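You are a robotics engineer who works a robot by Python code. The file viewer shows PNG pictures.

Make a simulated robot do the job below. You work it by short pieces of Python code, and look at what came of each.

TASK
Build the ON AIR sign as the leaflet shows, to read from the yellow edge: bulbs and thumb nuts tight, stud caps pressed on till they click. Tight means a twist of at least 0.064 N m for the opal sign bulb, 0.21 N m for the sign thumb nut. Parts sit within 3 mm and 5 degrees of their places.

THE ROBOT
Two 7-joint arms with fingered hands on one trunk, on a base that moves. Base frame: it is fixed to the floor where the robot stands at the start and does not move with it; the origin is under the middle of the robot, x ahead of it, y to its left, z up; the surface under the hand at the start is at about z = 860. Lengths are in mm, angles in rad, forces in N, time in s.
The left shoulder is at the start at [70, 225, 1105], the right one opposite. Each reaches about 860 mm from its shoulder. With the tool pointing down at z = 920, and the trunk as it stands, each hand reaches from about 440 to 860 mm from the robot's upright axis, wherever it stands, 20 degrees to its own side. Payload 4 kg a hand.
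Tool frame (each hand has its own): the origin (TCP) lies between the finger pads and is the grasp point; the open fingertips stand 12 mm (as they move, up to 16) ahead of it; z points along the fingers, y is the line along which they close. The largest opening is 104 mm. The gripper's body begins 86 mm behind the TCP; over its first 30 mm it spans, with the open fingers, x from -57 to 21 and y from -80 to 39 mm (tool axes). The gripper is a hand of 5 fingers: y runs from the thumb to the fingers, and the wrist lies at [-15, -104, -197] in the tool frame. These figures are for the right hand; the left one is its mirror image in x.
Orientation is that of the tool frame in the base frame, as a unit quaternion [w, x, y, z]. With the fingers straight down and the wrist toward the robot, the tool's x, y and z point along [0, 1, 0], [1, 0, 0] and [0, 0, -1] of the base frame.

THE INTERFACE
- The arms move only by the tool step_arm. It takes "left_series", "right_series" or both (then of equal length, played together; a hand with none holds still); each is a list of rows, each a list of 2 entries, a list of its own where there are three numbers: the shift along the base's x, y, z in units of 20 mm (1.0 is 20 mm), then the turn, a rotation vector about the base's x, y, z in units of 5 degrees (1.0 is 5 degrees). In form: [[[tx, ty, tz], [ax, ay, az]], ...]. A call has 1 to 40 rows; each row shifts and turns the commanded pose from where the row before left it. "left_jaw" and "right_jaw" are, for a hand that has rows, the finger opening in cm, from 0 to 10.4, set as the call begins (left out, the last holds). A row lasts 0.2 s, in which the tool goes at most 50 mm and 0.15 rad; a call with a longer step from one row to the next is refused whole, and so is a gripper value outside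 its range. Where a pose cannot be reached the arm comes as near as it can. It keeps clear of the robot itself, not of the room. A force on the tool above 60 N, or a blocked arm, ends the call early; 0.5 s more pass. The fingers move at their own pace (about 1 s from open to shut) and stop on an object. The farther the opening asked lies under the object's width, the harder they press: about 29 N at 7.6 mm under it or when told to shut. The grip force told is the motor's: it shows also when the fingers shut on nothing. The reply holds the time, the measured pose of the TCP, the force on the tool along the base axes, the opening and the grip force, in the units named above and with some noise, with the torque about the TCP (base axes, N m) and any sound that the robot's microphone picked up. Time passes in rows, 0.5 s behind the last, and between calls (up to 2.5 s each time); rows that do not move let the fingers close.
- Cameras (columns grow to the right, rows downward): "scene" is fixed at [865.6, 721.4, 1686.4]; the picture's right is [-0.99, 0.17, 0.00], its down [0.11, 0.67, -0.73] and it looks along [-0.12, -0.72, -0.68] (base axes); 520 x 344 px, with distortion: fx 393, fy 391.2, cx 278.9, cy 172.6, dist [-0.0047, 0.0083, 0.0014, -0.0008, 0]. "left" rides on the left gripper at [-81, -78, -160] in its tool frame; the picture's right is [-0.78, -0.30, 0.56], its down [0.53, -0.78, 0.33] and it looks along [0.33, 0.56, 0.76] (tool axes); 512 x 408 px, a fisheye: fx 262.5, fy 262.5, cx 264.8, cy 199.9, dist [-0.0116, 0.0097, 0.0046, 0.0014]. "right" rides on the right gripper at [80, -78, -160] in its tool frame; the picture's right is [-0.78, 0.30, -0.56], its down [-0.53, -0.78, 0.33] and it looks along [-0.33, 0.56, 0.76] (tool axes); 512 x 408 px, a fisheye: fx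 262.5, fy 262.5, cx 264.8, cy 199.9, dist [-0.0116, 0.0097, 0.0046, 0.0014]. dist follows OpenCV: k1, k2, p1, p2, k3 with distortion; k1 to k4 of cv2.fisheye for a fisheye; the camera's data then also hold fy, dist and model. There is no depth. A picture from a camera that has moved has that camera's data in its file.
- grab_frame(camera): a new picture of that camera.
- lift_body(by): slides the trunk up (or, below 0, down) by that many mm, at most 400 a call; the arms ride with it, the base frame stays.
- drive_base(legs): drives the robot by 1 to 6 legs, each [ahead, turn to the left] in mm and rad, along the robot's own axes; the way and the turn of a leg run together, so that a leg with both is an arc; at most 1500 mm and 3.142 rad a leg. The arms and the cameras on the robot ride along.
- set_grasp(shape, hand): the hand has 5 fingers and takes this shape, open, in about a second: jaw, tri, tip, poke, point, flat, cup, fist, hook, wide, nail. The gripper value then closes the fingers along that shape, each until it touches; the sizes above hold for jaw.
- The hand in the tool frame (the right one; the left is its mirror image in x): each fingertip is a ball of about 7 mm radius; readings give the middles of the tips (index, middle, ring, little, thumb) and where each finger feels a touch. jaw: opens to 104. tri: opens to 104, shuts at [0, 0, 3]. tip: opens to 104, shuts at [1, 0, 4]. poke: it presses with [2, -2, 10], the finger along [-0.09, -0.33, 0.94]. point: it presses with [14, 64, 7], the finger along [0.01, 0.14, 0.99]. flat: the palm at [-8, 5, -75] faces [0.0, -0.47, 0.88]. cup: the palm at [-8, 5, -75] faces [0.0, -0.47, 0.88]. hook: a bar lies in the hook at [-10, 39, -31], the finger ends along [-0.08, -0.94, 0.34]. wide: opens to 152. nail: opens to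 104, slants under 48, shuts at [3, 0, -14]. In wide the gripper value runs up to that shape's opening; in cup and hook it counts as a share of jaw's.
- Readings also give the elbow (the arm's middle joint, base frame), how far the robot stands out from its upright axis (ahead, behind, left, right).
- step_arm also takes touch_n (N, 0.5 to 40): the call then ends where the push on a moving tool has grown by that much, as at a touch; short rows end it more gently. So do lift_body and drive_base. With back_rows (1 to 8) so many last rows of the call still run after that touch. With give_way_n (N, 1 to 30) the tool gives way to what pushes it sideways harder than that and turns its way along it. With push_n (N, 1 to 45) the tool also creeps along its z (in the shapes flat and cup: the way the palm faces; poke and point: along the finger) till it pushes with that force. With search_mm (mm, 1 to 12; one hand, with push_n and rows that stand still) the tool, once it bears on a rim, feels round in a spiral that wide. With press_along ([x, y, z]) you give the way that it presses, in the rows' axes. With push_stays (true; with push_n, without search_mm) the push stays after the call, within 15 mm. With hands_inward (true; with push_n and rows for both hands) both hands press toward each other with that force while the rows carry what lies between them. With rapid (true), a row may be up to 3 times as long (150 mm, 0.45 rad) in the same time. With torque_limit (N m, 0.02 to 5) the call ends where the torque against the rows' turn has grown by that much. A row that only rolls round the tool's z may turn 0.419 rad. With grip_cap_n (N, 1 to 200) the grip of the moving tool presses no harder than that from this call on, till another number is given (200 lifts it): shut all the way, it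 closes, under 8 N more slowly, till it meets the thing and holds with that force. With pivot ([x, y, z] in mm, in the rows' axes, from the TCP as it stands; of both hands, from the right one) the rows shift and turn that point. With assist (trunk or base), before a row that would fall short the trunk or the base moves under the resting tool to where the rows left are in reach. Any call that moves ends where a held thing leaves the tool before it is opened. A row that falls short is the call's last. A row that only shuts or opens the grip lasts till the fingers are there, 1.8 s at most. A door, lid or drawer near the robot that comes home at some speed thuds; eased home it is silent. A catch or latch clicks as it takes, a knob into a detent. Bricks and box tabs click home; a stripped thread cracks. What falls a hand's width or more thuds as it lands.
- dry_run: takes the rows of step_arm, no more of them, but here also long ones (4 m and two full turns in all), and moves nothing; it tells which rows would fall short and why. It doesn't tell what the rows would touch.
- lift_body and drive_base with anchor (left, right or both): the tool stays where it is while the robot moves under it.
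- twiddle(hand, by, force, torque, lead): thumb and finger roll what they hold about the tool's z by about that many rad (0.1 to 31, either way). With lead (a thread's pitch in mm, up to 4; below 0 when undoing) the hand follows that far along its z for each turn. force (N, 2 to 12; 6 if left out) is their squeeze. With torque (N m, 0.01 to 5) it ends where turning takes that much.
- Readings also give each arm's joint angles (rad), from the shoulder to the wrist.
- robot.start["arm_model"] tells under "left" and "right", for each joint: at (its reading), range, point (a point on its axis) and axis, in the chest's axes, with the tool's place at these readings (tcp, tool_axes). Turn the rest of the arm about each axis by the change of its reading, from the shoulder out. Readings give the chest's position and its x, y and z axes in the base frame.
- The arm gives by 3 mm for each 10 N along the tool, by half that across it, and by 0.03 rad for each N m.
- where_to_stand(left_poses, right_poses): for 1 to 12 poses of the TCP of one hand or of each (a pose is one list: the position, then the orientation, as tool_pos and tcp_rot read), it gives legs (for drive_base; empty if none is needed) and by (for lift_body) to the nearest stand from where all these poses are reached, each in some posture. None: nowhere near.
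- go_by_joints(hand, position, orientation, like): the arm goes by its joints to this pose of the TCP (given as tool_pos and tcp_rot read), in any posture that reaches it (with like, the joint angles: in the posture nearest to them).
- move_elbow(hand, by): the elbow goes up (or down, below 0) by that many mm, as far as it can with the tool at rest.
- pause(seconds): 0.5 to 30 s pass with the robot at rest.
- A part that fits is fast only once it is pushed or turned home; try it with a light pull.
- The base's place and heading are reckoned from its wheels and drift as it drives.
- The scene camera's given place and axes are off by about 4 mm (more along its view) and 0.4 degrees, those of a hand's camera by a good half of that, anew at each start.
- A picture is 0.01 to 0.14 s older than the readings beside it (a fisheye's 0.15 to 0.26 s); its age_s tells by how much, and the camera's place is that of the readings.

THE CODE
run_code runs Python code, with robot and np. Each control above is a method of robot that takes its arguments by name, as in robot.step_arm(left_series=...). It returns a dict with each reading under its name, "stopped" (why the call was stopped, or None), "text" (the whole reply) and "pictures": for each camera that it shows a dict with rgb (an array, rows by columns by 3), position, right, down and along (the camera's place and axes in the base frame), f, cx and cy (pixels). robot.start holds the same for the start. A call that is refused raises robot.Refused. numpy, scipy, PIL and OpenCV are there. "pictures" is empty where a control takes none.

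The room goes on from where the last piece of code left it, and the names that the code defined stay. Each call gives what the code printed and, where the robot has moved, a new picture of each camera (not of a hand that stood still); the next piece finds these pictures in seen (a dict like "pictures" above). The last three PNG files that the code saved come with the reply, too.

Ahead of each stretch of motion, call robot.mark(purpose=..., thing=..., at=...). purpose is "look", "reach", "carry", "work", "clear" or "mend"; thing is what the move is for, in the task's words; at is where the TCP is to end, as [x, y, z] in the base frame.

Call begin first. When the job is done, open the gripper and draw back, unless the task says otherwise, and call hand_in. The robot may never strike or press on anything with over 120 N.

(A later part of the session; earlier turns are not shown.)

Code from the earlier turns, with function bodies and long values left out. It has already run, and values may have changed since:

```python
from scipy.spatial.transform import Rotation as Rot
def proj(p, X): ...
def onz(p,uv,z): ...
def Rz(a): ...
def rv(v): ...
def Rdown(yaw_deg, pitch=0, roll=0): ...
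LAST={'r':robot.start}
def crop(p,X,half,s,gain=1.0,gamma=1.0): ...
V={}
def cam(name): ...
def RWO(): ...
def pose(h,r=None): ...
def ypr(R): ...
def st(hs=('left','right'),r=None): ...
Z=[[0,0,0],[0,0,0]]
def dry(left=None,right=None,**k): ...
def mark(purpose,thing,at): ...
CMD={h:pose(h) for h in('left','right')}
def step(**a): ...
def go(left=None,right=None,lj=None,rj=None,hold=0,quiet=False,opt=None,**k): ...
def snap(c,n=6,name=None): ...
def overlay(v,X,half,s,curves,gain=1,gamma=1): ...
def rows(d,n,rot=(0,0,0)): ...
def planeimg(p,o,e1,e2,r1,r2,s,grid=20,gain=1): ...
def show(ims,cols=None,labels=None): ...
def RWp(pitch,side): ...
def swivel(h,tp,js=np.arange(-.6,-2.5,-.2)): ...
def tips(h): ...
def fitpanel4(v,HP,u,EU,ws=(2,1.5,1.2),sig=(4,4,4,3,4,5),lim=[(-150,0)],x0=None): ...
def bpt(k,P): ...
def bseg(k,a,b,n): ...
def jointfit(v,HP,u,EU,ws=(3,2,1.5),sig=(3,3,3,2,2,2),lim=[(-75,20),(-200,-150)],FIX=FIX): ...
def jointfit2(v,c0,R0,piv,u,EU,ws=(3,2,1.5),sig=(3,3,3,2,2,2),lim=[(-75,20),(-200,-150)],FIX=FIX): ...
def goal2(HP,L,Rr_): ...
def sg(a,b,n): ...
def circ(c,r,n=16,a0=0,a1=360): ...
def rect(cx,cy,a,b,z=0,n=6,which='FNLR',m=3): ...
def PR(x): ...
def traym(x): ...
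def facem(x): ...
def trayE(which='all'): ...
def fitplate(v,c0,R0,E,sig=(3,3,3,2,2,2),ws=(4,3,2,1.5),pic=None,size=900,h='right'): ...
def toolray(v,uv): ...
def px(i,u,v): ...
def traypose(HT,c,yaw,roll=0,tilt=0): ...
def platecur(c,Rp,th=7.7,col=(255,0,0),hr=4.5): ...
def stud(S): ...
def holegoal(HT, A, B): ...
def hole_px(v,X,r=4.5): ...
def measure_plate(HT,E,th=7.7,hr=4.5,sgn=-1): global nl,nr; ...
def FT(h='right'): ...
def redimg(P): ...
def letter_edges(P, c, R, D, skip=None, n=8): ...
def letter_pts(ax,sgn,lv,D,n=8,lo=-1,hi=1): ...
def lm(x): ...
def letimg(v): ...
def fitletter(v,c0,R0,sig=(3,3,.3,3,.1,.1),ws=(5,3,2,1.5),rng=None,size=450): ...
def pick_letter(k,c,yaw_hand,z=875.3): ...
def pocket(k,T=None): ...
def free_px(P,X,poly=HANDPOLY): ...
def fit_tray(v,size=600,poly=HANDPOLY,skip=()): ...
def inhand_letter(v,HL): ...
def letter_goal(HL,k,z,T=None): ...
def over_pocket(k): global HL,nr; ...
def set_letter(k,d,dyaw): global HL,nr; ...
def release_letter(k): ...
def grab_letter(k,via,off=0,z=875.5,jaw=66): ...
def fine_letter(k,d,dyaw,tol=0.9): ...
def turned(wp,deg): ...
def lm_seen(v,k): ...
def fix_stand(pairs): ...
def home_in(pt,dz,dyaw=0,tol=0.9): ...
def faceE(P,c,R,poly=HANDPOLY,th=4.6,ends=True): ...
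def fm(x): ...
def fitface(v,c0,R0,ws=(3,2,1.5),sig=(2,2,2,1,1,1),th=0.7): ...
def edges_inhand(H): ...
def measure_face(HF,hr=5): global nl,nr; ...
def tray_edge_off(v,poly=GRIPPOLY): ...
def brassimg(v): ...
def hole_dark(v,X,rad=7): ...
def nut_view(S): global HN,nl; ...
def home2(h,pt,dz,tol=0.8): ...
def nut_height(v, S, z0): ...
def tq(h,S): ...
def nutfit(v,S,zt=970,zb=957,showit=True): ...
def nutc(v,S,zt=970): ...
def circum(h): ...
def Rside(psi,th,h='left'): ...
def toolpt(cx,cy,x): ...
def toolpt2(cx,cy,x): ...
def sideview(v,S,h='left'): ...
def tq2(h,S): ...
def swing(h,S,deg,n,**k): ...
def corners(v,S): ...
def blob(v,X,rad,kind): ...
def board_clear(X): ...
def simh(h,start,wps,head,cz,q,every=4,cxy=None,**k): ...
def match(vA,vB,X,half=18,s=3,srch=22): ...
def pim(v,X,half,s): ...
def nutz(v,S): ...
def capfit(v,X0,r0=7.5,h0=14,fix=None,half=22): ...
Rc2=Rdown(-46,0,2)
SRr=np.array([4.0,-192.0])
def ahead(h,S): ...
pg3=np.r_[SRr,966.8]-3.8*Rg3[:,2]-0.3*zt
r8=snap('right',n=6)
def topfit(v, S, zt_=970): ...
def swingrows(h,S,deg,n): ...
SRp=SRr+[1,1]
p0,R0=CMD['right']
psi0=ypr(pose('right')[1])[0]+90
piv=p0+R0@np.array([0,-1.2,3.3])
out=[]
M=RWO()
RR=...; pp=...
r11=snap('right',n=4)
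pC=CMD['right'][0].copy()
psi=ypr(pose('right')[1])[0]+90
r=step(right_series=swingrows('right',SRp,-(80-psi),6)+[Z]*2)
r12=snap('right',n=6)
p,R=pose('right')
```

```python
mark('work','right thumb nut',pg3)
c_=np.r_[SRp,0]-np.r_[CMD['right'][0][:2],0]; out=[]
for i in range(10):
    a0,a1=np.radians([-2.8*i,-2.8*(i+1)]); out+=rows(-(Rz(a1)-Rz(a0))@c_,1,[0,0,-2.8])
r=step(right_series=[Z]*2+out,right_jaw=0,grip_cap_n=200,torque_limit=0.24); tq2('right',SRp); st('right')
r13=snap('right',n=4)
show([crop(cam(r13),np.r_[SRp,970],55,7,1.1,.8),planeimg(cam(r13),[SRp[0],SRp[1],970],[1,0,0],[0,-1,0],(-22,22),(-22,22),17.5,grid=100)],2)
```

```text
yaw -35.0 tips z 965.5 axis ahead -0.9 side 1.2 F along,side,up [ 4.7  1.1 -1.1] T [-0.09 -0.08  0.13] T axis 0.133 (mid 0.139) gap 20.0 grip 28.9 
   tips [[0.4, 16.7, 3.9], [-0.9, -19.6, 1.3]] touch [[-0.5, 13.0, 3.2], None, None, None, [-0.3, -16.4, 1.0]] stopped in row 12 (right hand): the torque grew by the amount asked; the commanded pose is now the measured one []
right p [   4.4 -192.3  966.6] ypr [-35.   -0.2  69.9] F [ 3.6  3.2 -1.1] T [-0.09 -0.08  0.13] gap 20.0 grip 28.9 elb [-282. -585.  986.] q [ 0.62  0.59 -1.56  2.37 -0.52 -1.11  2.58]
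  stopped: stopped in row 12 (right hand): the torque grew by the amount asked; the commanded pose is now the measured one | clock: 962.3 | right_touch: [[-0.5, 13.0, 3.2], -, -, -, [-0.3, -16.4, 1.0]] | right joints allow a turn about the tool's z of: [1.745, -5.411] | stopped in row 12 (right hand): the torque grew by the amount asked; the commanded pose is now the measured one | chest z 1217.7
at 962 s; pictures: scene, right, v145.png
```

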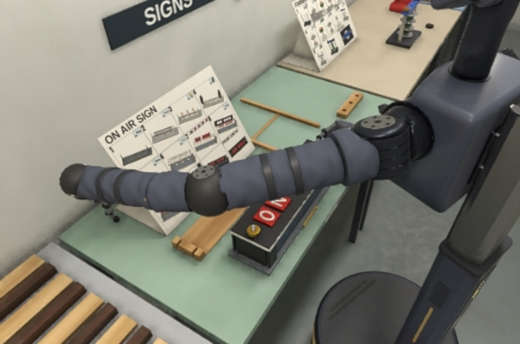

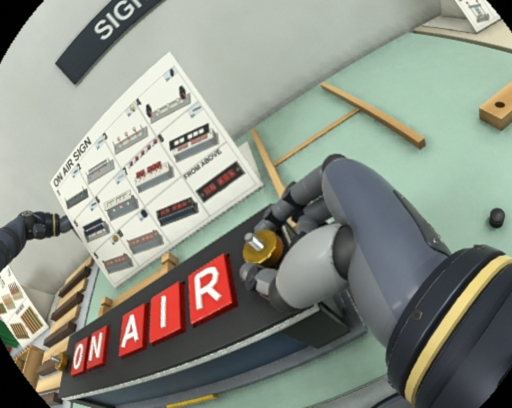

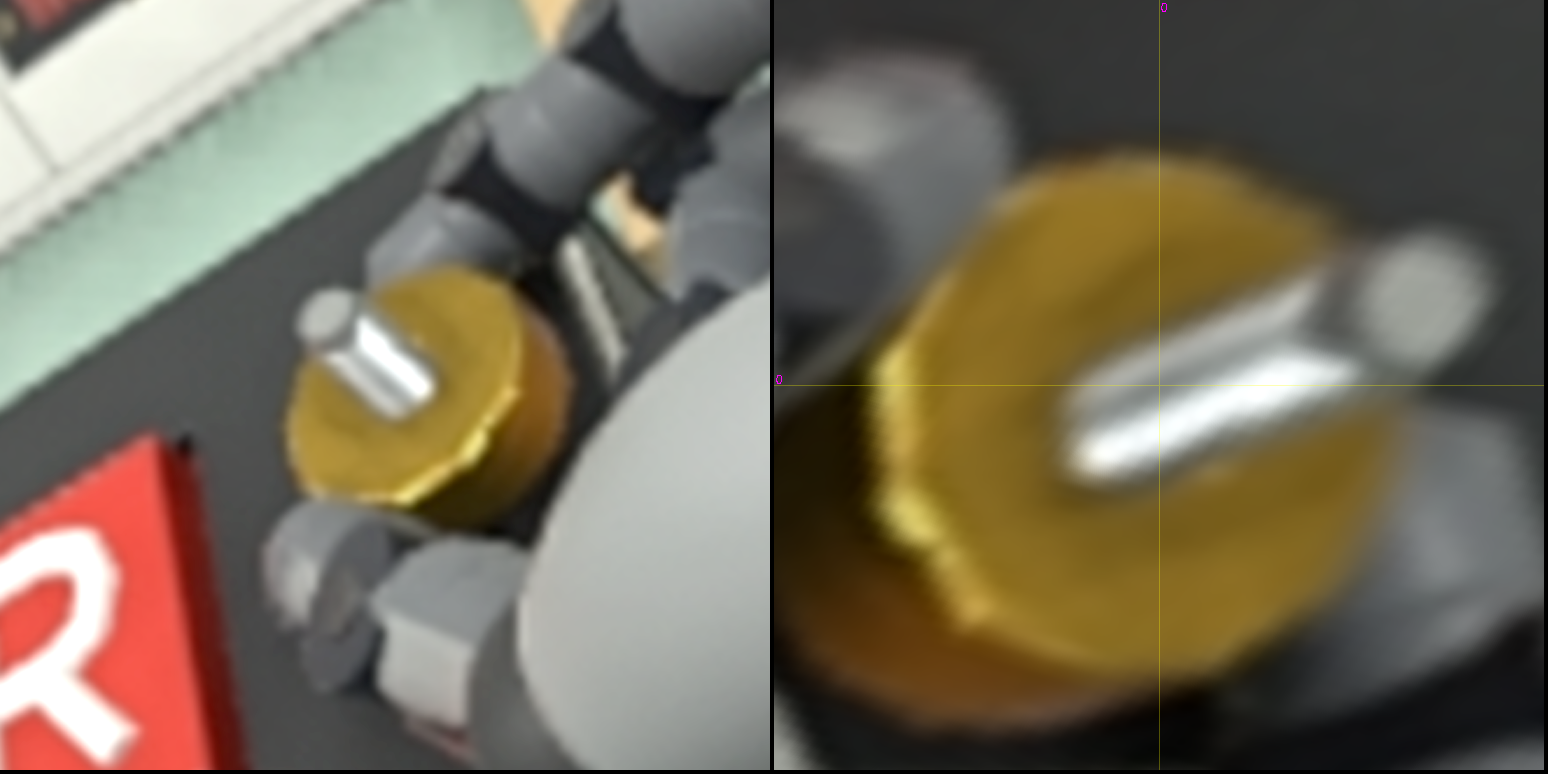

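```python
r=step(right_series=swingrows('right',SRp,7,3)); tq2('right',SRp)
r14=snap('right',n=4)
show([crop(cam(r14),np.r_[SRp,970],55,7,1.1,.8),planeimg(cam(r14),[SRp[0],SRp[1],970],[1,0,0],[0,-1,0],(-22,22),(-22,22),17.5,grid=100)],2)
```

```text
yaw -42.2 tips z 968.9 axis ahead -4.9 side 0.9 F along,side,up [ 8.5  2.7 -0.2] T [-0.05 -0.05  0.06] T axis 0.066 (mid 0.087) gap 19.3 grip 28.9 
   tips [[1.1, 15.2, 3.7], [1.8, -19.6, 1.9]] touch [[0.0, 11.4, 1.8], None, None, None, [2.3, -16.7, -0.9]] None []
at 963 s; pictures: scene, right, v146.png
```

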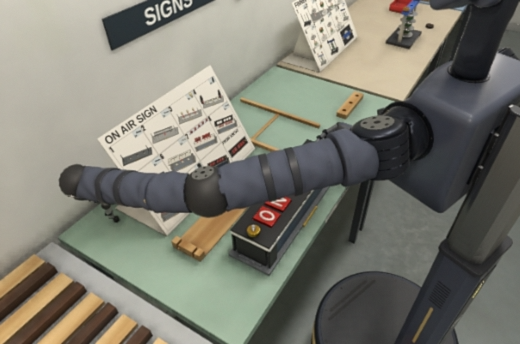

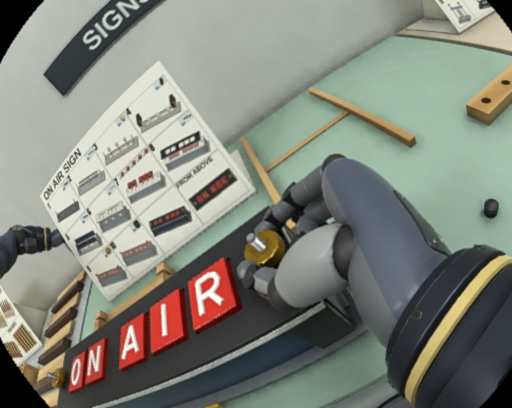

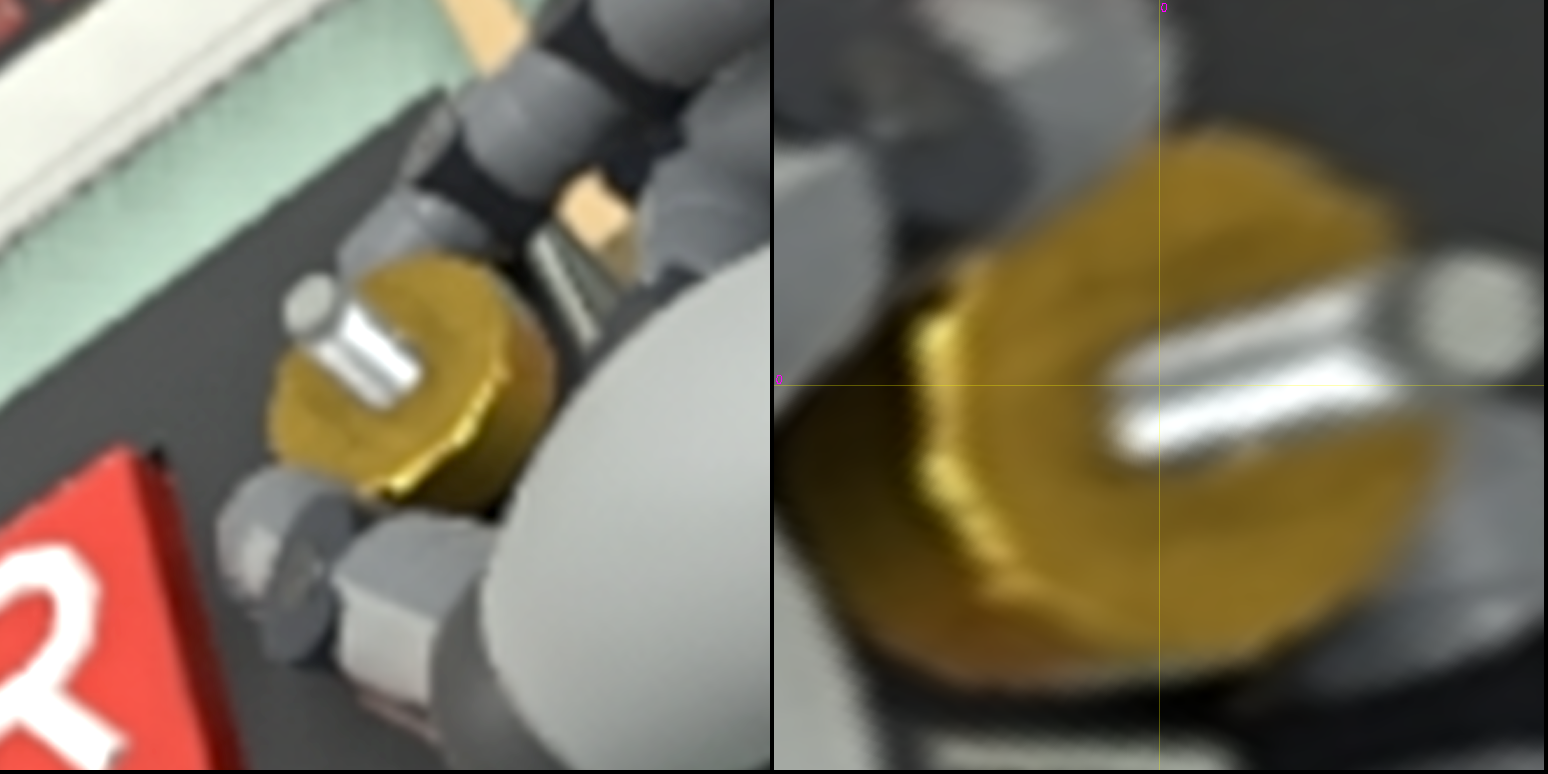

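```python
mark('reach','right thumb nut',pg3)
r=step(right_series=[Z]*2,right_jaw=3.8); tq2('right',SRp); print(CMD['right'][0]-pose('right')[0])
Rg4=Rside(80,20,'right'); zt=Rg4[:,2]*[1,1,0]/np.cos(np.radians(20)); pg4=np.r_[SRp+[-0.8,0],966.6]-3.3*Rg4[:,2]-1.2*zt
r=go(right=[(pg4,Rg4)],w=.11,hold=2); tq2('right',SRp); print(CMD['right'][0]-pose('right')[0])
r15=snap('right',n=10)
p,R=pose('right'); print('tips rel',np.round(np.array([p+R@np.array(r['right_fingertips'][i]) for i in (0,4)])-np.r_[SRr,0],1))
show([topfit(r12,SRr),topfit(r15,SRr)],2)
```

```text
yaw -42.3 tips z 967.5 axis ahead -5.5 side -1.0 F along,side,up [ 0.3 -0.6  0.4] T [0.02 0.03 0.01] T axis 0.011 (mid 0.008) gap 39.3 grip 0.1 
   tips [[0.7, 26.0, 4.4], [0.5, -26.8, 3.5]] touch None None []
[-2.85208405 -1.533005   -1.7       ]
right p [   3.5 -195.9  969.6] ypr [-10.3  -0.3  70.3] F [-0.8 -0.   0.4] T [-0.01  0.02  0.01] gap 39.2 grip 0.0 elb [-275. -641. 1060.] q [ 0.89  0.78 -1.61  2.26 -0.23 -0.47  2.54]
  stopped: None | clock: 967.8 | left_mean force: [0.32, -0.05, 0.11] | right_mean force: [0.5, -0.12, -0.1] | right joints allow a turn about the tool's z of: [2.967, -6.283] | chest z 1217.3
yaw -10.3 tips z 968.8 axis ahead 1.1 side 1.0 F along,side,up [-0.1 -0.8  0.4] T [-0.01  0.02  0.01] T axis 0.006 (mid 0.007) gap 39.2 grip 0.0 
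   tips [[0.7, 26.0, 4.4], [0.5, -26.8, 3.5]] touch None None []
[-0.02790158  0.63414909 -1.87133353]
tips rel [[ 25.8  -4.2 968.7]
 [-26.3   4.3 969. ]]
at 968 s; pictures: scene, right, v147.png
```

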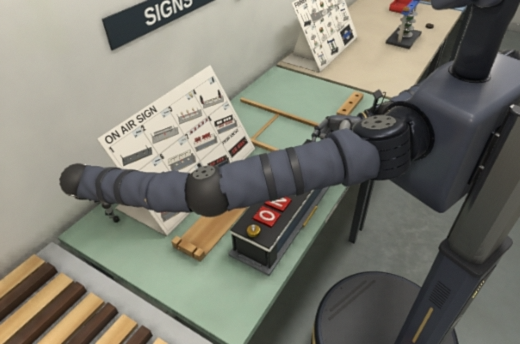

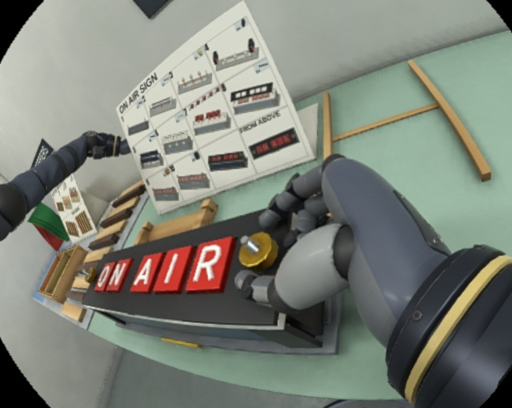

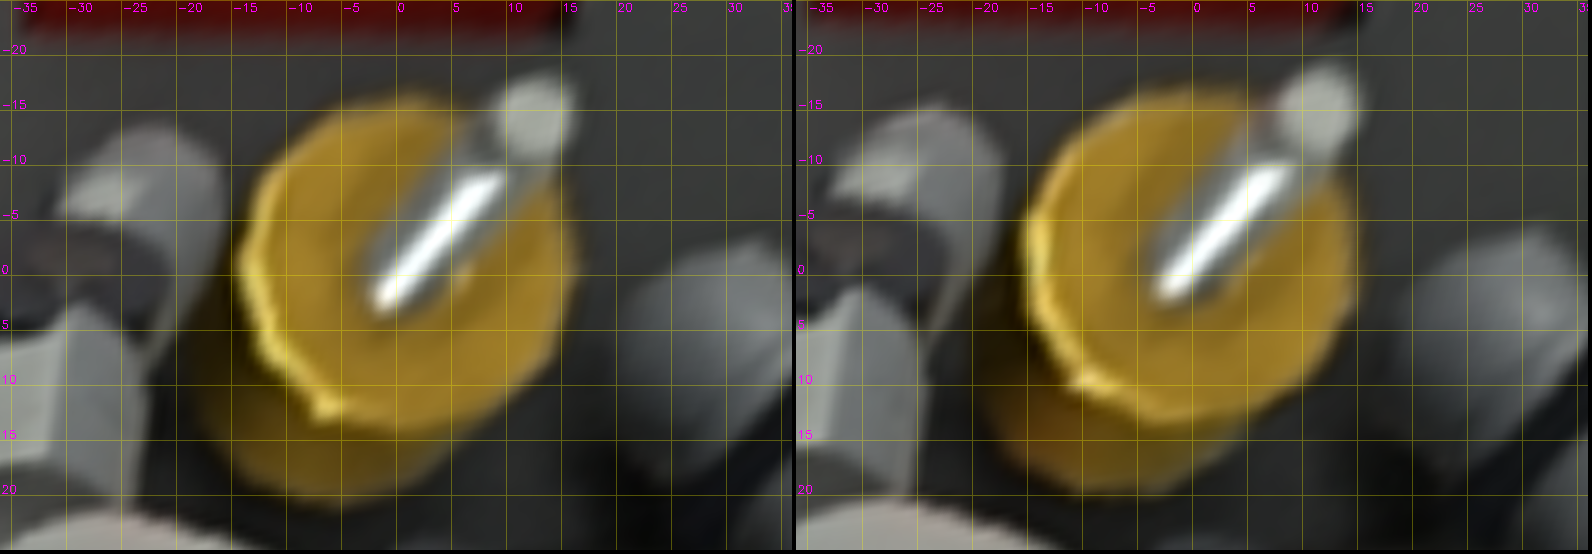

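```python
mark('work','right thumb nut',pg4)
c_=np.r_[SRp,0]-np.r_[CMD['right'][0][:2],0]-zt*1.0; out=[]
for i in range(5):
    a0,a1=np.radians([-2.6*i,-2.6*(i+1)]); out+=rows(-(Rz(a1)-Rz(a0))@c_,1,[0,0,-2.6])
r=step(right_series=[Z]*2+out,right_jaw=0,grip_cap_n=200); t=tq2('right',SRp)
if 0.1<t<0.225 and abs(ahead('right',SRp))<3:
    r=swing('right',SRp,min(5,(0.245-t)/0.02),2); t=tq2('right',SRp)
```

```text
yaw -22.9 tips z 970.0 axis ahead 2.9 side 1.1 F along,side,up [-0.6 -0.6  1.2] T [0.03 0.07 0.28] T axis 0.278 (mid 0.278) gap 21.6 grip 29.1 
   tips [[0.5, 19.3, 3.9], [-0.9, -19.5, 1.9]] touch [[0.6, 15.2, 3.9], None, None, None, [-1.7, -14.0, 2.5]] None []
at 970 s; pictures: scene, right
```

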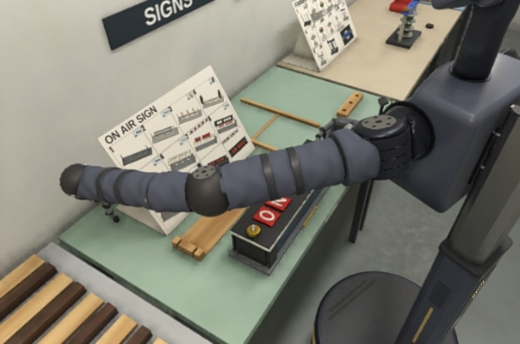

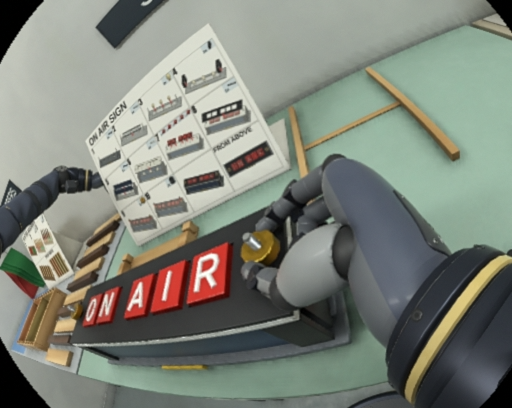

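```python
C1=np.array([-45.6,-388.,872.5])
p0,R0=CMD['right']
for yaw in (20,40,60):
    Rc1=Rdown(yaw)
    wr=[(p0-R0[:,2]*45+[0,0,6],R0),(np.array([-35,-330,985.]),Rside((yaw+90+67)/2+5,58,'right')),(C1+[0,0,42],Rc1)]
    print('yaw',yaw); dry(right=wr+[(C1,Rc1),(C1+[0,0,110],Rc1),(np.array([4,-193,1020.]),Rc1),(np.array([4,-193,985.]),Rc1)])
    q=simh('right',CMD['right'],wr+[(C1,Rc1),(C1+[0,0,110],Rc1),(np.array([4,-193,1020.]),Rc1),(np.array([4,-193,985.]),Rc1)],-21.5,1216,LAST['r']['right_joint angles'],every=4)
```

```text
yaw 20
24 rows: every row is in reach
right fingertips at the last pose, as now bent (base frame): [[589.0, -154.0, 982.0], [565.0, -156.0, 1045.0], [556.0, -170.0, 1051.0], [552.0, -181.0, 1056.0], [553.0, -143.0, 984.0]]
0 [  -1. -204.  973.] [ 0.74  0.75 -1.55  2.37 -0.37 -0.78  2.57] 0.0 elb [-293. -625. 1029.] wr [-172. -339. 1026.] board [463. 263. 439.]
4 [ -24. -279.  987.] [ 1.25  1.04 -1.78  2.45  0.18 -0.56  2.17] 0.0 elb [-314. -684. 1154.] wr [-161. -421. 1092.] board [512. 301. 471.]
8 [ -36. -335.  973.] [ 1.84  1.   -2.21  2.41  0.75 -0.49  1.53] 0.0 elb [-300. -685. 1256.] wr [-134. -451. 1137.] board [523. 325. 473.]
12 [ -44. -381.  918.] [ 1.87  0.9  -2.35  2.4   0.58 -0.67  1.3 ] 0.0 elb [-271. -675. 1266.] wr [-136. -441. 1113.] board [510. 341. 461.]
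16 [ -41. -369.  982.] [ 2.11  0.83 -2.33  2.47  0.84 -0.72  1.23] 0.0 elb [-268. -658. 1325.] wr [-134. -419. 1180.] board [526. 349. 482.]
20 [  -7. -237. 1012.] [ 2.05  0.34 -2.02  2.34  0.98 -0.92  1.56] 0.0 elb [-144. -557. 1354.] wr [-100. -286. 1209.] board [470. 289. 450.]
23 [   4. -193.  985.] [ 1.96  0.17 -2.01  2.25  0.91 -0.97  1.66] 0.0 elb [-104. -513. 1334.] wr [ -89. -243. 1182.] board [441. 264. 428.]
yaw 40
25 rows: every row is in reach
right fingertips at the last pose, as now bent (base frame): [[590.0, -148.0, 983.0], [567.0, -158.0, 1046.0], [564.0, -174.0, 1052.0], [564.0, -186.0, 1057.0], [552.0, -150.0, 985.0]]
0 [  -1. -205.  973.] [ 0.74  0.76 -1.55  2.37 -0.37 -0.78  2.57] 0.0 elb [-293. -625. 1029.] wr [-172. -339. 1027.] board [463. 263. 439.]
4 [ -23. -275.  987.] [ 1.28  1.04 -1.81  2.42  0.16 -0.46  2.17] 0.0 elb [-312. -685. 1158.] wr [-153. -428. 1086.] board [506. 299. 470.]
8 [ -34. -326.  978.] [ 2.06  0.87 -2.48  2.33  0.71 -0.18  1.61] 0.0 elb [-276. -667. 1306.] wr [-115. -466. 1133.] board [515. 322. 475.]
12 [ -42. -369.  937.] [ 2.07  0.82 -2.53  2.3   0.96 -0.27  0.91] 0.0 elb [-265. -661. 1314.] wr [-110. -469. 1125.] board [509. 337. 479.]
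16 [ -46. -388.  948.] [ 2.14  0.85 -2.53  2.34  1.04 -0.36  0.64] 0.0 elb [-277. -661. 1325.] wr [-116. -466. 1145.] board [520. 352. 497.]
20 [ -16. -273. 1005.] [ 2.11  0.52 -2.18  2.33  1.08 -0.56  1.02] 0.0 elb [-190. -599. 1358.] wr [ -87. -351. 1202.] board [472. 301. 469.]
24 [   4. -193.  985.] [ 1.98  0.25 -2.06  2.21  0.98 -0.67  1.24] 0.0 elb [-119. -536. 1336.] wr [ -66. -272. 1182.] board [425. 264. 437.]
yaw 60
27 rows: every row is in reach
right fingertips at the last pose, as now bent (base frame): [[588.0, -141.0, 983.0], [571.0, -158.0, 1046.0], [573.0, -174.0, 1051.0], [577.0, -185.0, 1056.0], [553.0, -156.0, 984.0]]
0 [  -1. -205.  973.] [ 0.74  0.75 -1.55  2.37 -0.37 -0.78  2.57] 0.0 elb [-293. -625. 1029.] wr [-172. -339. 1027.] board [463. 263. 439.]
4 [ -22. -270.  988.] [ 1.27  1.03 -1.82  2.39  0.11 -0.39  2.21] 0.0 elb [-310. -684. 1156.] wr [-148. -430. 1079.] board [500. 297. 469.]
8 [ -32. -316.  982.] [ 2.07  0.81 -2.53  2.26  0.51  0.01  1.82] 0.0 elb [-261. -659. 1315.] wr [-100. -474. 1125.] board [505. 318. 474.]
12 [ -40. -355.  954.] [ 2.1   0.78 -2.54  2.18 -0.83  0.22  2.73] 0.0 elb [-255. -653. 1325.] wr [ -79. -485. 1132.] board [498. 332. 483.]
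16 [ -46. -388.  894.] [ 1.97  0.78 -2.54  2.16 -1.34  0.23  2.68] 0.0 elb [-243. -658. 1296.] wr [ -85. -486. 1091.] board [487. 342. 488.]
20 [ -33. -340.  992.] [ 2.2   0.7  -2.4   2.25 -1.2   0.35  2.85] 0.0 elb [-245. -635. 1357.] wr [ -73. -438. 1189.] board [491. 333. 501.]
24 [   1. -204. 1014.] [ 2.37  0.1  -2.38  2.14 -0.82  0.05  2.97] 0.0 elb [-159. -471. 1442.] wr [ -38. -302. 1212.] board [421. 280. 452.]
26 [   4. -193.  985.] [ 2.33 -0.01 -2.43  2.11 -0.8  -0.05  2.97] 0.0 elb [-138. -442. 1433.] wr [ -35. -291. 1182.] board [402. 264. 435.]
at 970 s; pictures: scene
```

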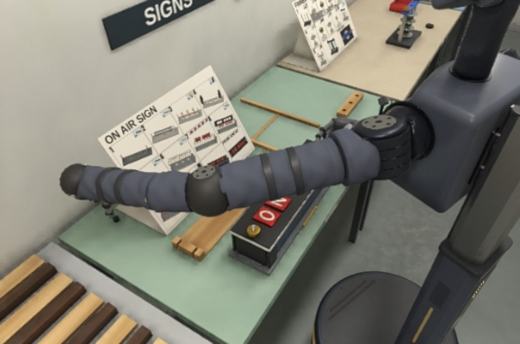

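```python
mark('clear','right thumb nut',p0-R0[:,2]*45)
r=step(right_series=[Z]*2,right_jaw=3.8); tq2('right',SRp)
Rc1=Rdown(25)
wr=[(p0-R0[:,2]*45+[0,0,6],R0),(np.array([-33,-325,980.]),Rside(97,58,'right')),(C1+[0,0,42],Rc1)]
C2=np.array([398.9,256.7,873.0])
mark('reach','stud caps',C1)
r=go(right=wr,left=[(C2+[0,0,14],Rc2),(C2+[0,0,1],Rc2)],rj=34,hold=2)
c2=snap('left',n=6); x2=capfit(c2,[398.9,256.7,867],fix=[7.5,12.7],half=14); d1=snap('right',n=6); x1=capfit(d1,[-45.6,-388,867],fix=[7.5,12.7],half=14)
def capview(v,x,h):
    r=V[v]['r']; p,R=V[v]['pose']; T=[p+R@np.array(r[h+'_fingertips'][i]) for i in (0,4)]
    cur=[(circ(np.r_[x[:2],z],7.5,32),(255,0,0)) for z in (860.4,873)]+[(circ(t,7,24),(0,255,0)) for t in T]
    return overlay(v,np.r_[x[:2],870],45,8,cur,1.6,.7)
show([capview(c2,x2,'left'),capview(d1,x1,'right')],2)
```

```text
yaw -23.4 tips z 967.4 axis ahead 2.1 side 1.5 F along,side,up [ 0.   0.  -0.1] T [-0.01  0.01  0.  ] T axis 0.000 (mid 0.000) gap 37.8 grip 0.1 
   tips [[-0.3, 25.6, 4.2], [-1.5, -27.0, 3.9]] touch None None []
left p [397.6 255.5 874.9] ypr [-46.   -0.    2.1] F [-0.8 -0.1 -0.2] T [0.02 0.03 0.04] gap 33.6 grip 0.2 elb [  39.  259. 1156.] q [ 1.15  1.1  -1.41  0.56  2.29 -0.99 -1.28]
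right p [ -46.  -389.1  915.6] ypr [24.6  0.2  0.1] F [ 0.1  0.6 -0.1] T [-0.01  0.01 -0.01] gap 31.8 grip 0.0 elb [-289. -686. 1237.] q [ 1.72  0.99 -2.18  2.39  0.68 -0.72  0.98]
  stopped: None | clock: 976.2 | left_mean force: [-0.11, 0.03, -0.25] | right_mean force: [0.11, -0.02, 0.25] | left joints allow a turn about the tool's z of: [0.0, -0.524] | right joints allow a turn about the tool's z of: [1.92, -0.349] | chest z 1219.4
L_236 [371.4 244.9   7.5  12.7] cost 1900 in tool [-26.3 -10.6   0.9]
R_237 [ -46.8 -385.9    7.5   12.7] cost 462 in tool [ 3.1  0.4 42.5]
at 976 s; pictures: scene, right, left, v148.png
```

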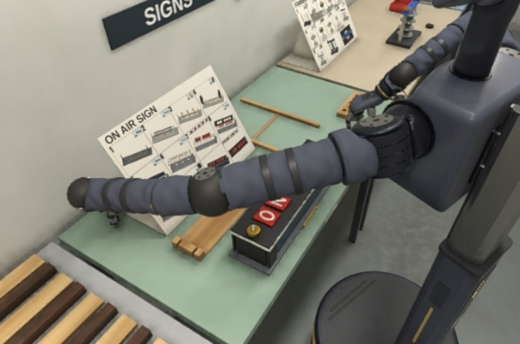

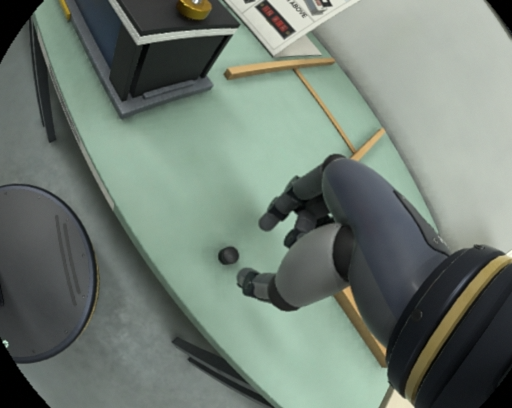

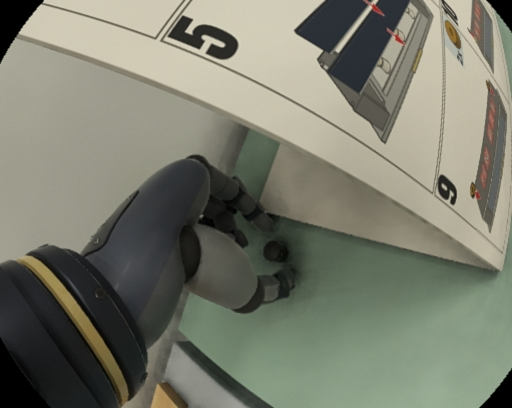

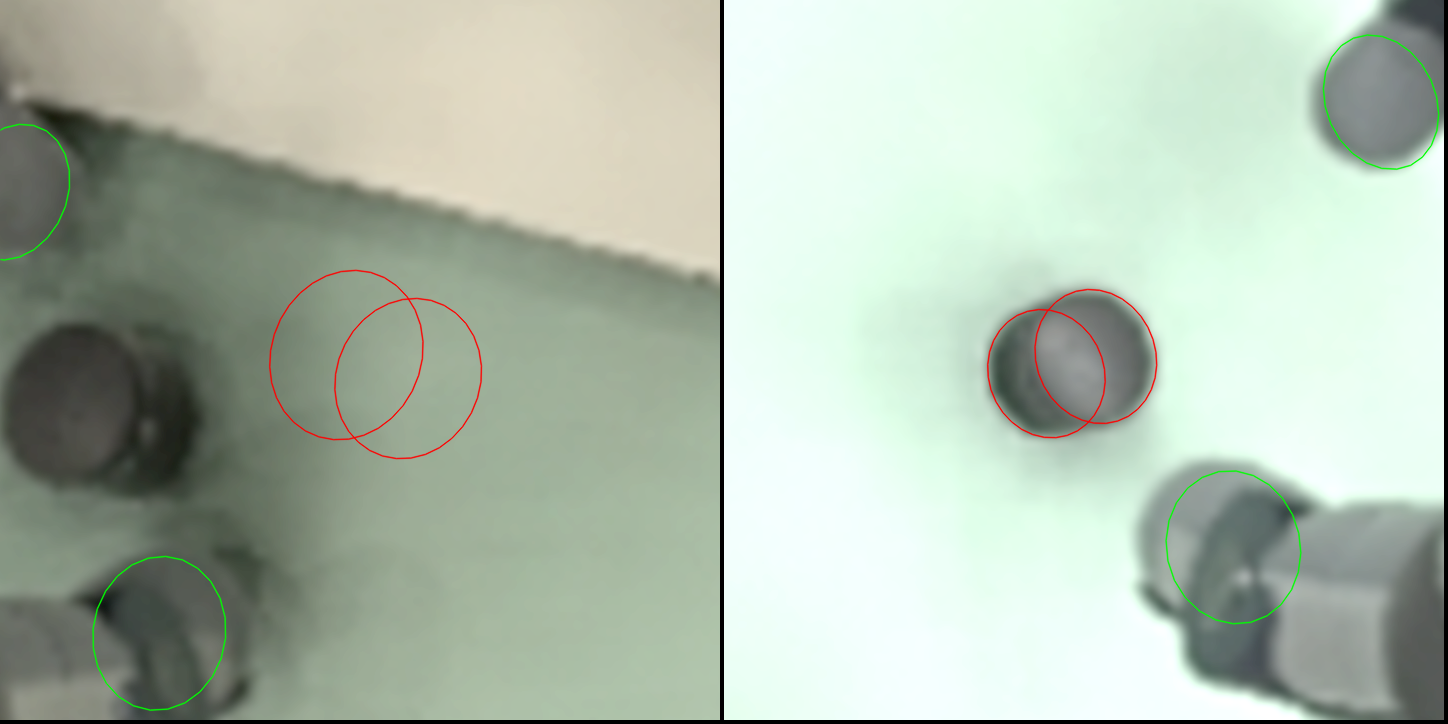

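```python
def croppt(v,X,half,s,cx,cy,z):
    P=cam(v); u0,v0=proj(P,np.array(X,float)); return onz(P,np.array([u0-half+cx/s,v0-half+cy/s]),z)
X=croppt(c2,np.r_[x2[:2],870],45,8,72,405,872.5); p,R=V[c2]['pose']; print(np.round(X,1),np.round(R.T@(X-p),1),CMD['left'][0]-p)
x2=np.r_[X[:2],7.5,12.7]
show([capview(c2,x2,'left')],1)
```

```text
[397.9 256.6 872.5] [ 0.9 -0.6  2.4] [ 1.28075238  1.16664085 -0.9       ]
at 976 s; pictures: v149.png
```

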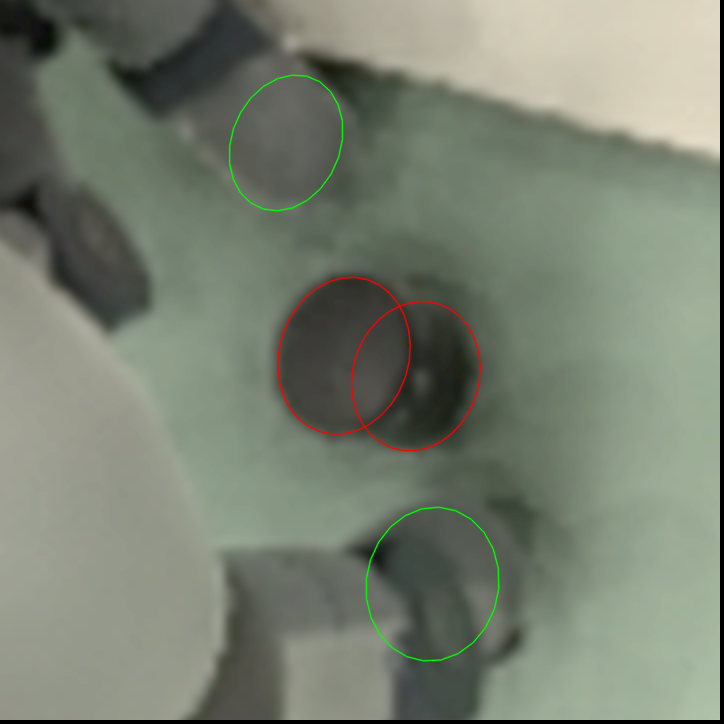

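```python
C1=np.array([-46.8,-385.9,872.4])
r=go(right=[(C1+[0,0,12],Rc1),(C1,Rc1)],left=[(np.array([398.3,256.4,872.2]),Rc2)],v=16,hold=2)
c3=snap('left',n=6); d2=snap('right',n=6); x1=capfit(d2,[-46.8,-385.9,867],fix=[7.5,12.7],half=12)
show([capview(c3,x2,'left'),capview(d2,x1,'right')],2)
p,R=pose('left'); print(np.round(R.T@(np.r_[x2[:2],872.5]-p),1))
```

```text
left p [397.7 254.8 872.5] ypr [-46.  -0.   2.] F [-0.1  0.9 -0.5] T [-0.01 -0.01  0.  ] gap 33.6 grip 0.1 elb [  39.  257. 1154.] q [ 1.15  1.1  -1.41  0.56  2.29 -0.98 -1.28]
right p [ -46.4 -387.8  874.3] ypr [24.6  0.1  0.1] F [0.8 0.6 0.6] T [ 0.   -0.04  0.01] gap 31.8 grip 0.0 elb [-279. -688. 1205.] q [ 1.55  0.96 -2.16  2.33  0.51 -0.7   1.04]
  stopped: None | clock: 977.8 | left_mean force: [0.01, 0.04, -0.22] | right_mean force: [-0.33, 0.07, -0.49] | left joints allow a turn about the tool's z of: [0.0, -0.524] | right joints allow a turn about the tool's z of: [1.92, -0.349] | chest z 1219.4
R_239 [ -44.9 -387.     7.5   12.7] cost 3362 in tool [0.2 1.7 1.2]
[ 1.4 -1.2  0. ]
at 978 s; pictures: scene, right, v150.png
```

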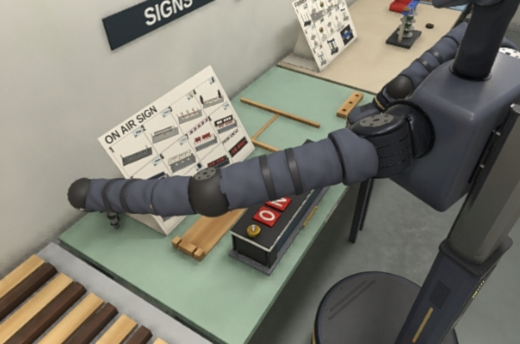

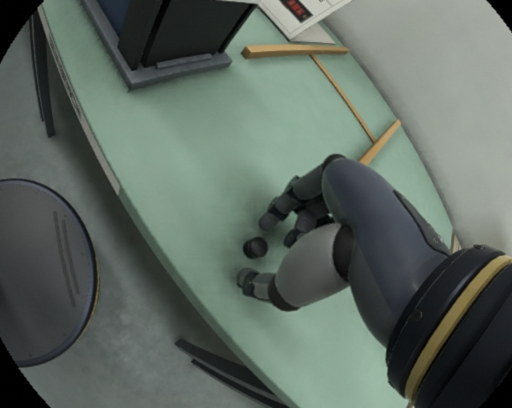

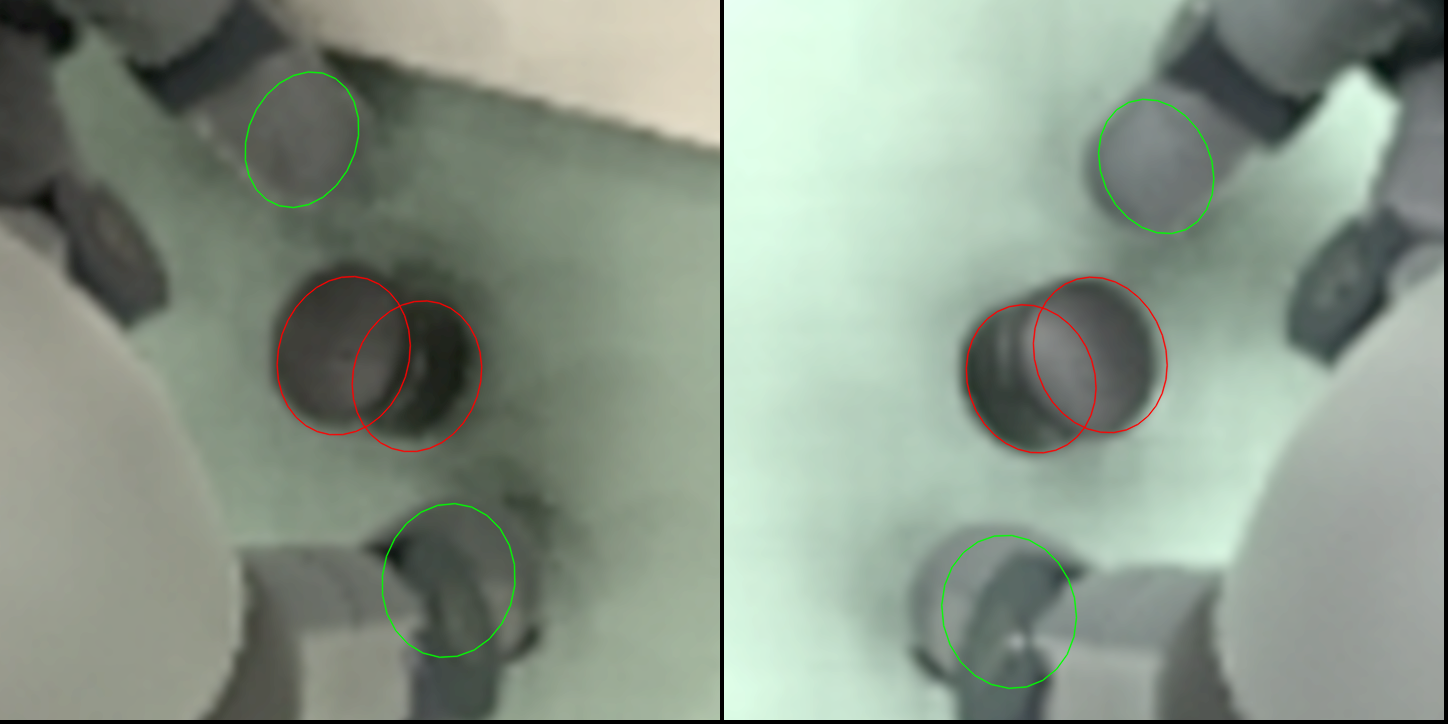

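```python
r=step(right_series=rows([0,0,-1.2],1)+[Z]*4,left_series=[Z]*5,left_jaw=0,right_jaw=0,grip_cap_n=7); st(); print(r['left_fingertips'],r['right_fingertips'])
c4=snap('left',n=6); d3=snap('right',n=6)
show([capview(c4,x2,'left'),capview(d3,x1,'right')],2)
```

```text
left p [397.9 255.  872.4] ypr [-46.  -0.   2.] F [-0.8 -0.3 -0.1] T [ 0.01 -0.01  0.01] gap 12.8 grip 4.5 elb [  42.  259. 1153.] q [ 1.15  1.1  -1.41  0.56  2.29 -0.98 -1.28]
right p [ -45.8 -387.1  873. ] ypr [24.6  0.1  0.1] F [-0.2 -0.1  0.7] T [ 0.02  0.04 -0.01] gap 12.9 grip 6.8 elb [-283. -683. 1202.] q [ 1.55  0.96 -2.16  2.32  0.51 -0.7   1.04]
  stopped: None | clock: 979.3 | left_mean force: [0.2, 0.02, 0.1] | left_touch: [[-0.8, 8.6, 3.1], -, -, -, [0.7, -5.7, 2.8]] | right_mean force: [-0.39, 0.29, 0.8] | right_touch: [[1.4, 9.2, 2.9], -, -, -, [1.5, -7.6, 2.9]] | left joints allow a turn about the tool's z of: [0.0, -0.524] | right joints allow a turn about the tool's z of: [1.92, -0.349] | chest z 1219.4
[[-1.2, 14.4, 4.0], [8.4, -3.2, -50.1], [25.2, -7.0, -57.8], [35.6, -8.2, -63.9], [0.5, -10.9, 3.1]] [[0.3, 12.9, 3.6], [-9.0, -4.2, -50.7], [-24.8, -7.2, -59.3], [-36.2, -6.8, -65.1], [-0.3, -12.8, 2.4]]
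at 979 s; pictures: scene, right, left, v151.png
```

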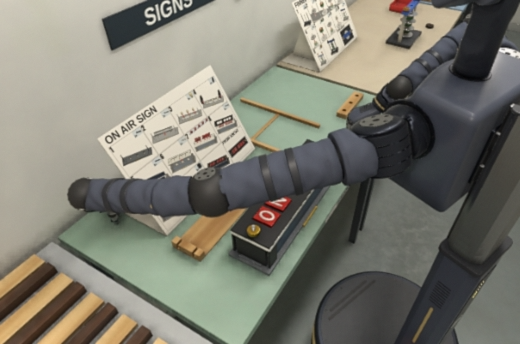

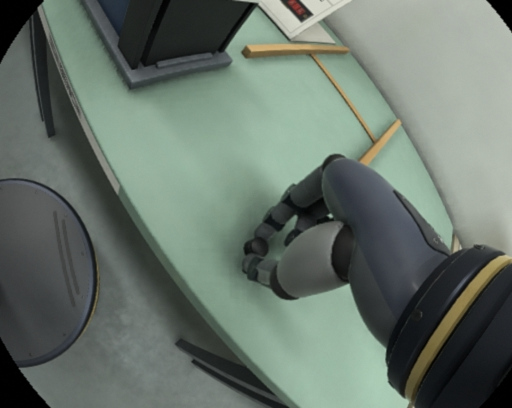

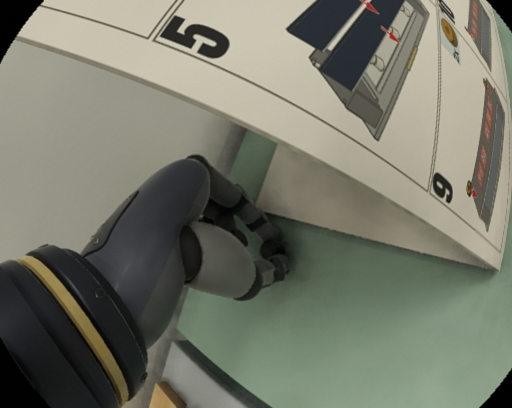

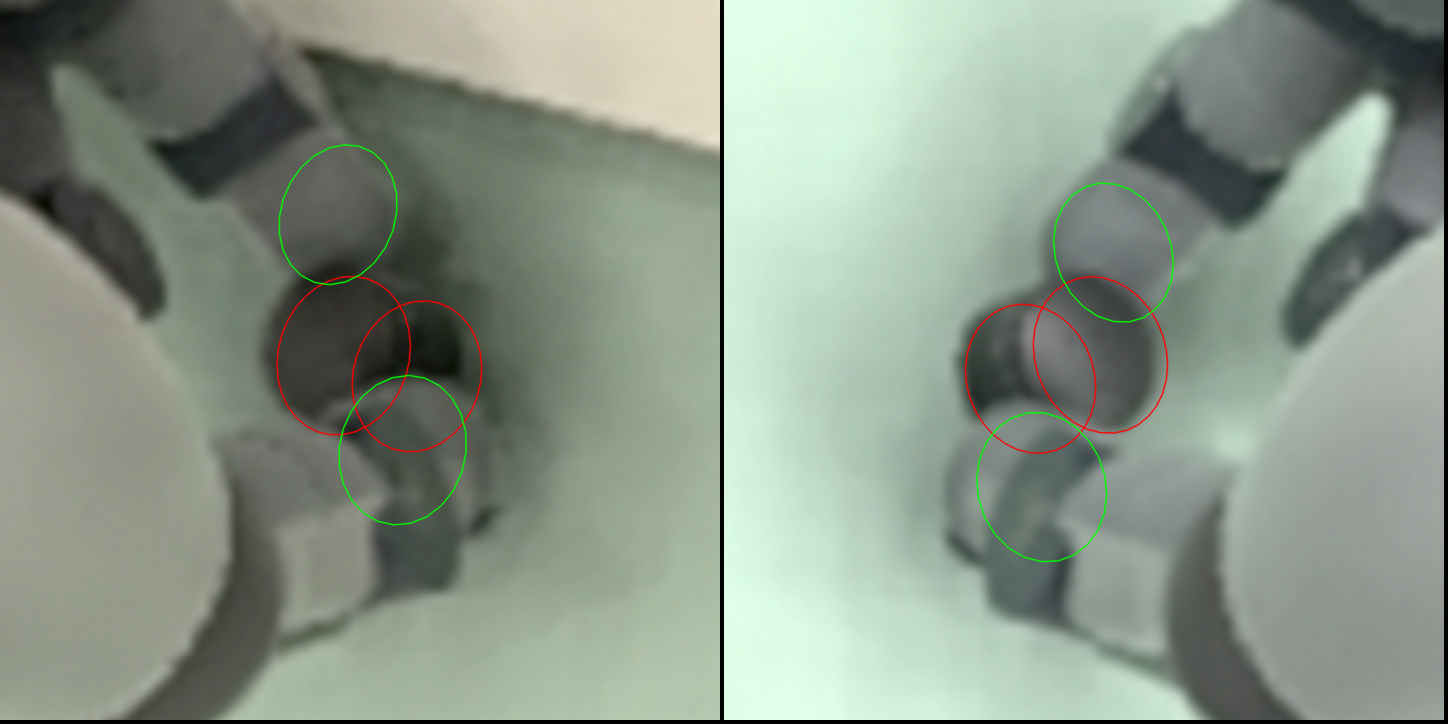

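```python
mark('carry','stud caps',[6.5,174.5,990])
r=go(left=[(CMD['left'][0]+[-1,3,42],Rc2)],right=[(CMD['right'][0]+[0,0,60],Rc1)],v=16); print(r['left_fingertips'],r['right_fingertips'])
c5=snap('left',n=8); d4=snap('right',n=8)
def inhand(v,H,h):
    p,R=V[v]['pose']; X=p+R@H
    cur=[(circ(X-[0,0,z],7.4,32),(255,0,0)) for z in (0,12)]
    return [crop(cam(v),X,24,10,2.0 if h=='left' else 1.4,.7),overlay(v,X,24,10,cur,2.0 if h=='left' else 1.4,.7)]
HL=np.array([2.3,0.3,0.6]); HR=np.array([0.8,1.2,0.2])
show(inhand(c5,HL,'left')+inhand(d4,HR,'right'),4)
```

```text
left p [396.5 257.8 914.9] ypr [-46.    0.1   2.1] F [-0.2 -0.3 -0.7] T [0.02 0.04 0.  ] gap 12.8 grip 3.2 elb [  31.  277. 1173.] q [ 1.23  1.17 -1.42  0.67  2.2  -1.02 -1.18]
right p [ -48.2 -386.1  934.1] ypr [24.6  0.2  0.1] F [-0.1  0.1  0.4] T [ 0.    0.03 -0.02] gap 10.2 grip 6.9 elb [-292. -687. 1249.] q [ 1.77  1.   -2.17  2.42  0.75 -0.74  0.96]
  stopped: None | clock: 981.0 | left_touch: [[1.1, 8.8, 3.7], -, -, -, [1.5, -5.3, 3.3]] | right_touch: [[-0.3, 8.4, 3.0], -, -, -, [1.6, -6.6, 3.3]] | left joints allow a turn about the tool's z of: [0.175, -2.618] | right joints allow a turn about the tool's z of: [1.92, -0.349] | chest z 1218.6
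[[-1.2, 14.4, 4.0], [8.4, -3.0, -54.0], [25.3, -5.8, -61.1], [35.6, -6.5, -66.9], [0.3, -12.2, 2.9]] [[0.3, 12.9, 3.6], [-7.6, -1.6, -59.0], [-24.7, -4.5, -65.1], [-37.1, -6.5, -70.1], [-0.6, -11.8, 2.5]]
at 981 s; pictures: scene, right, left, v152.png
```

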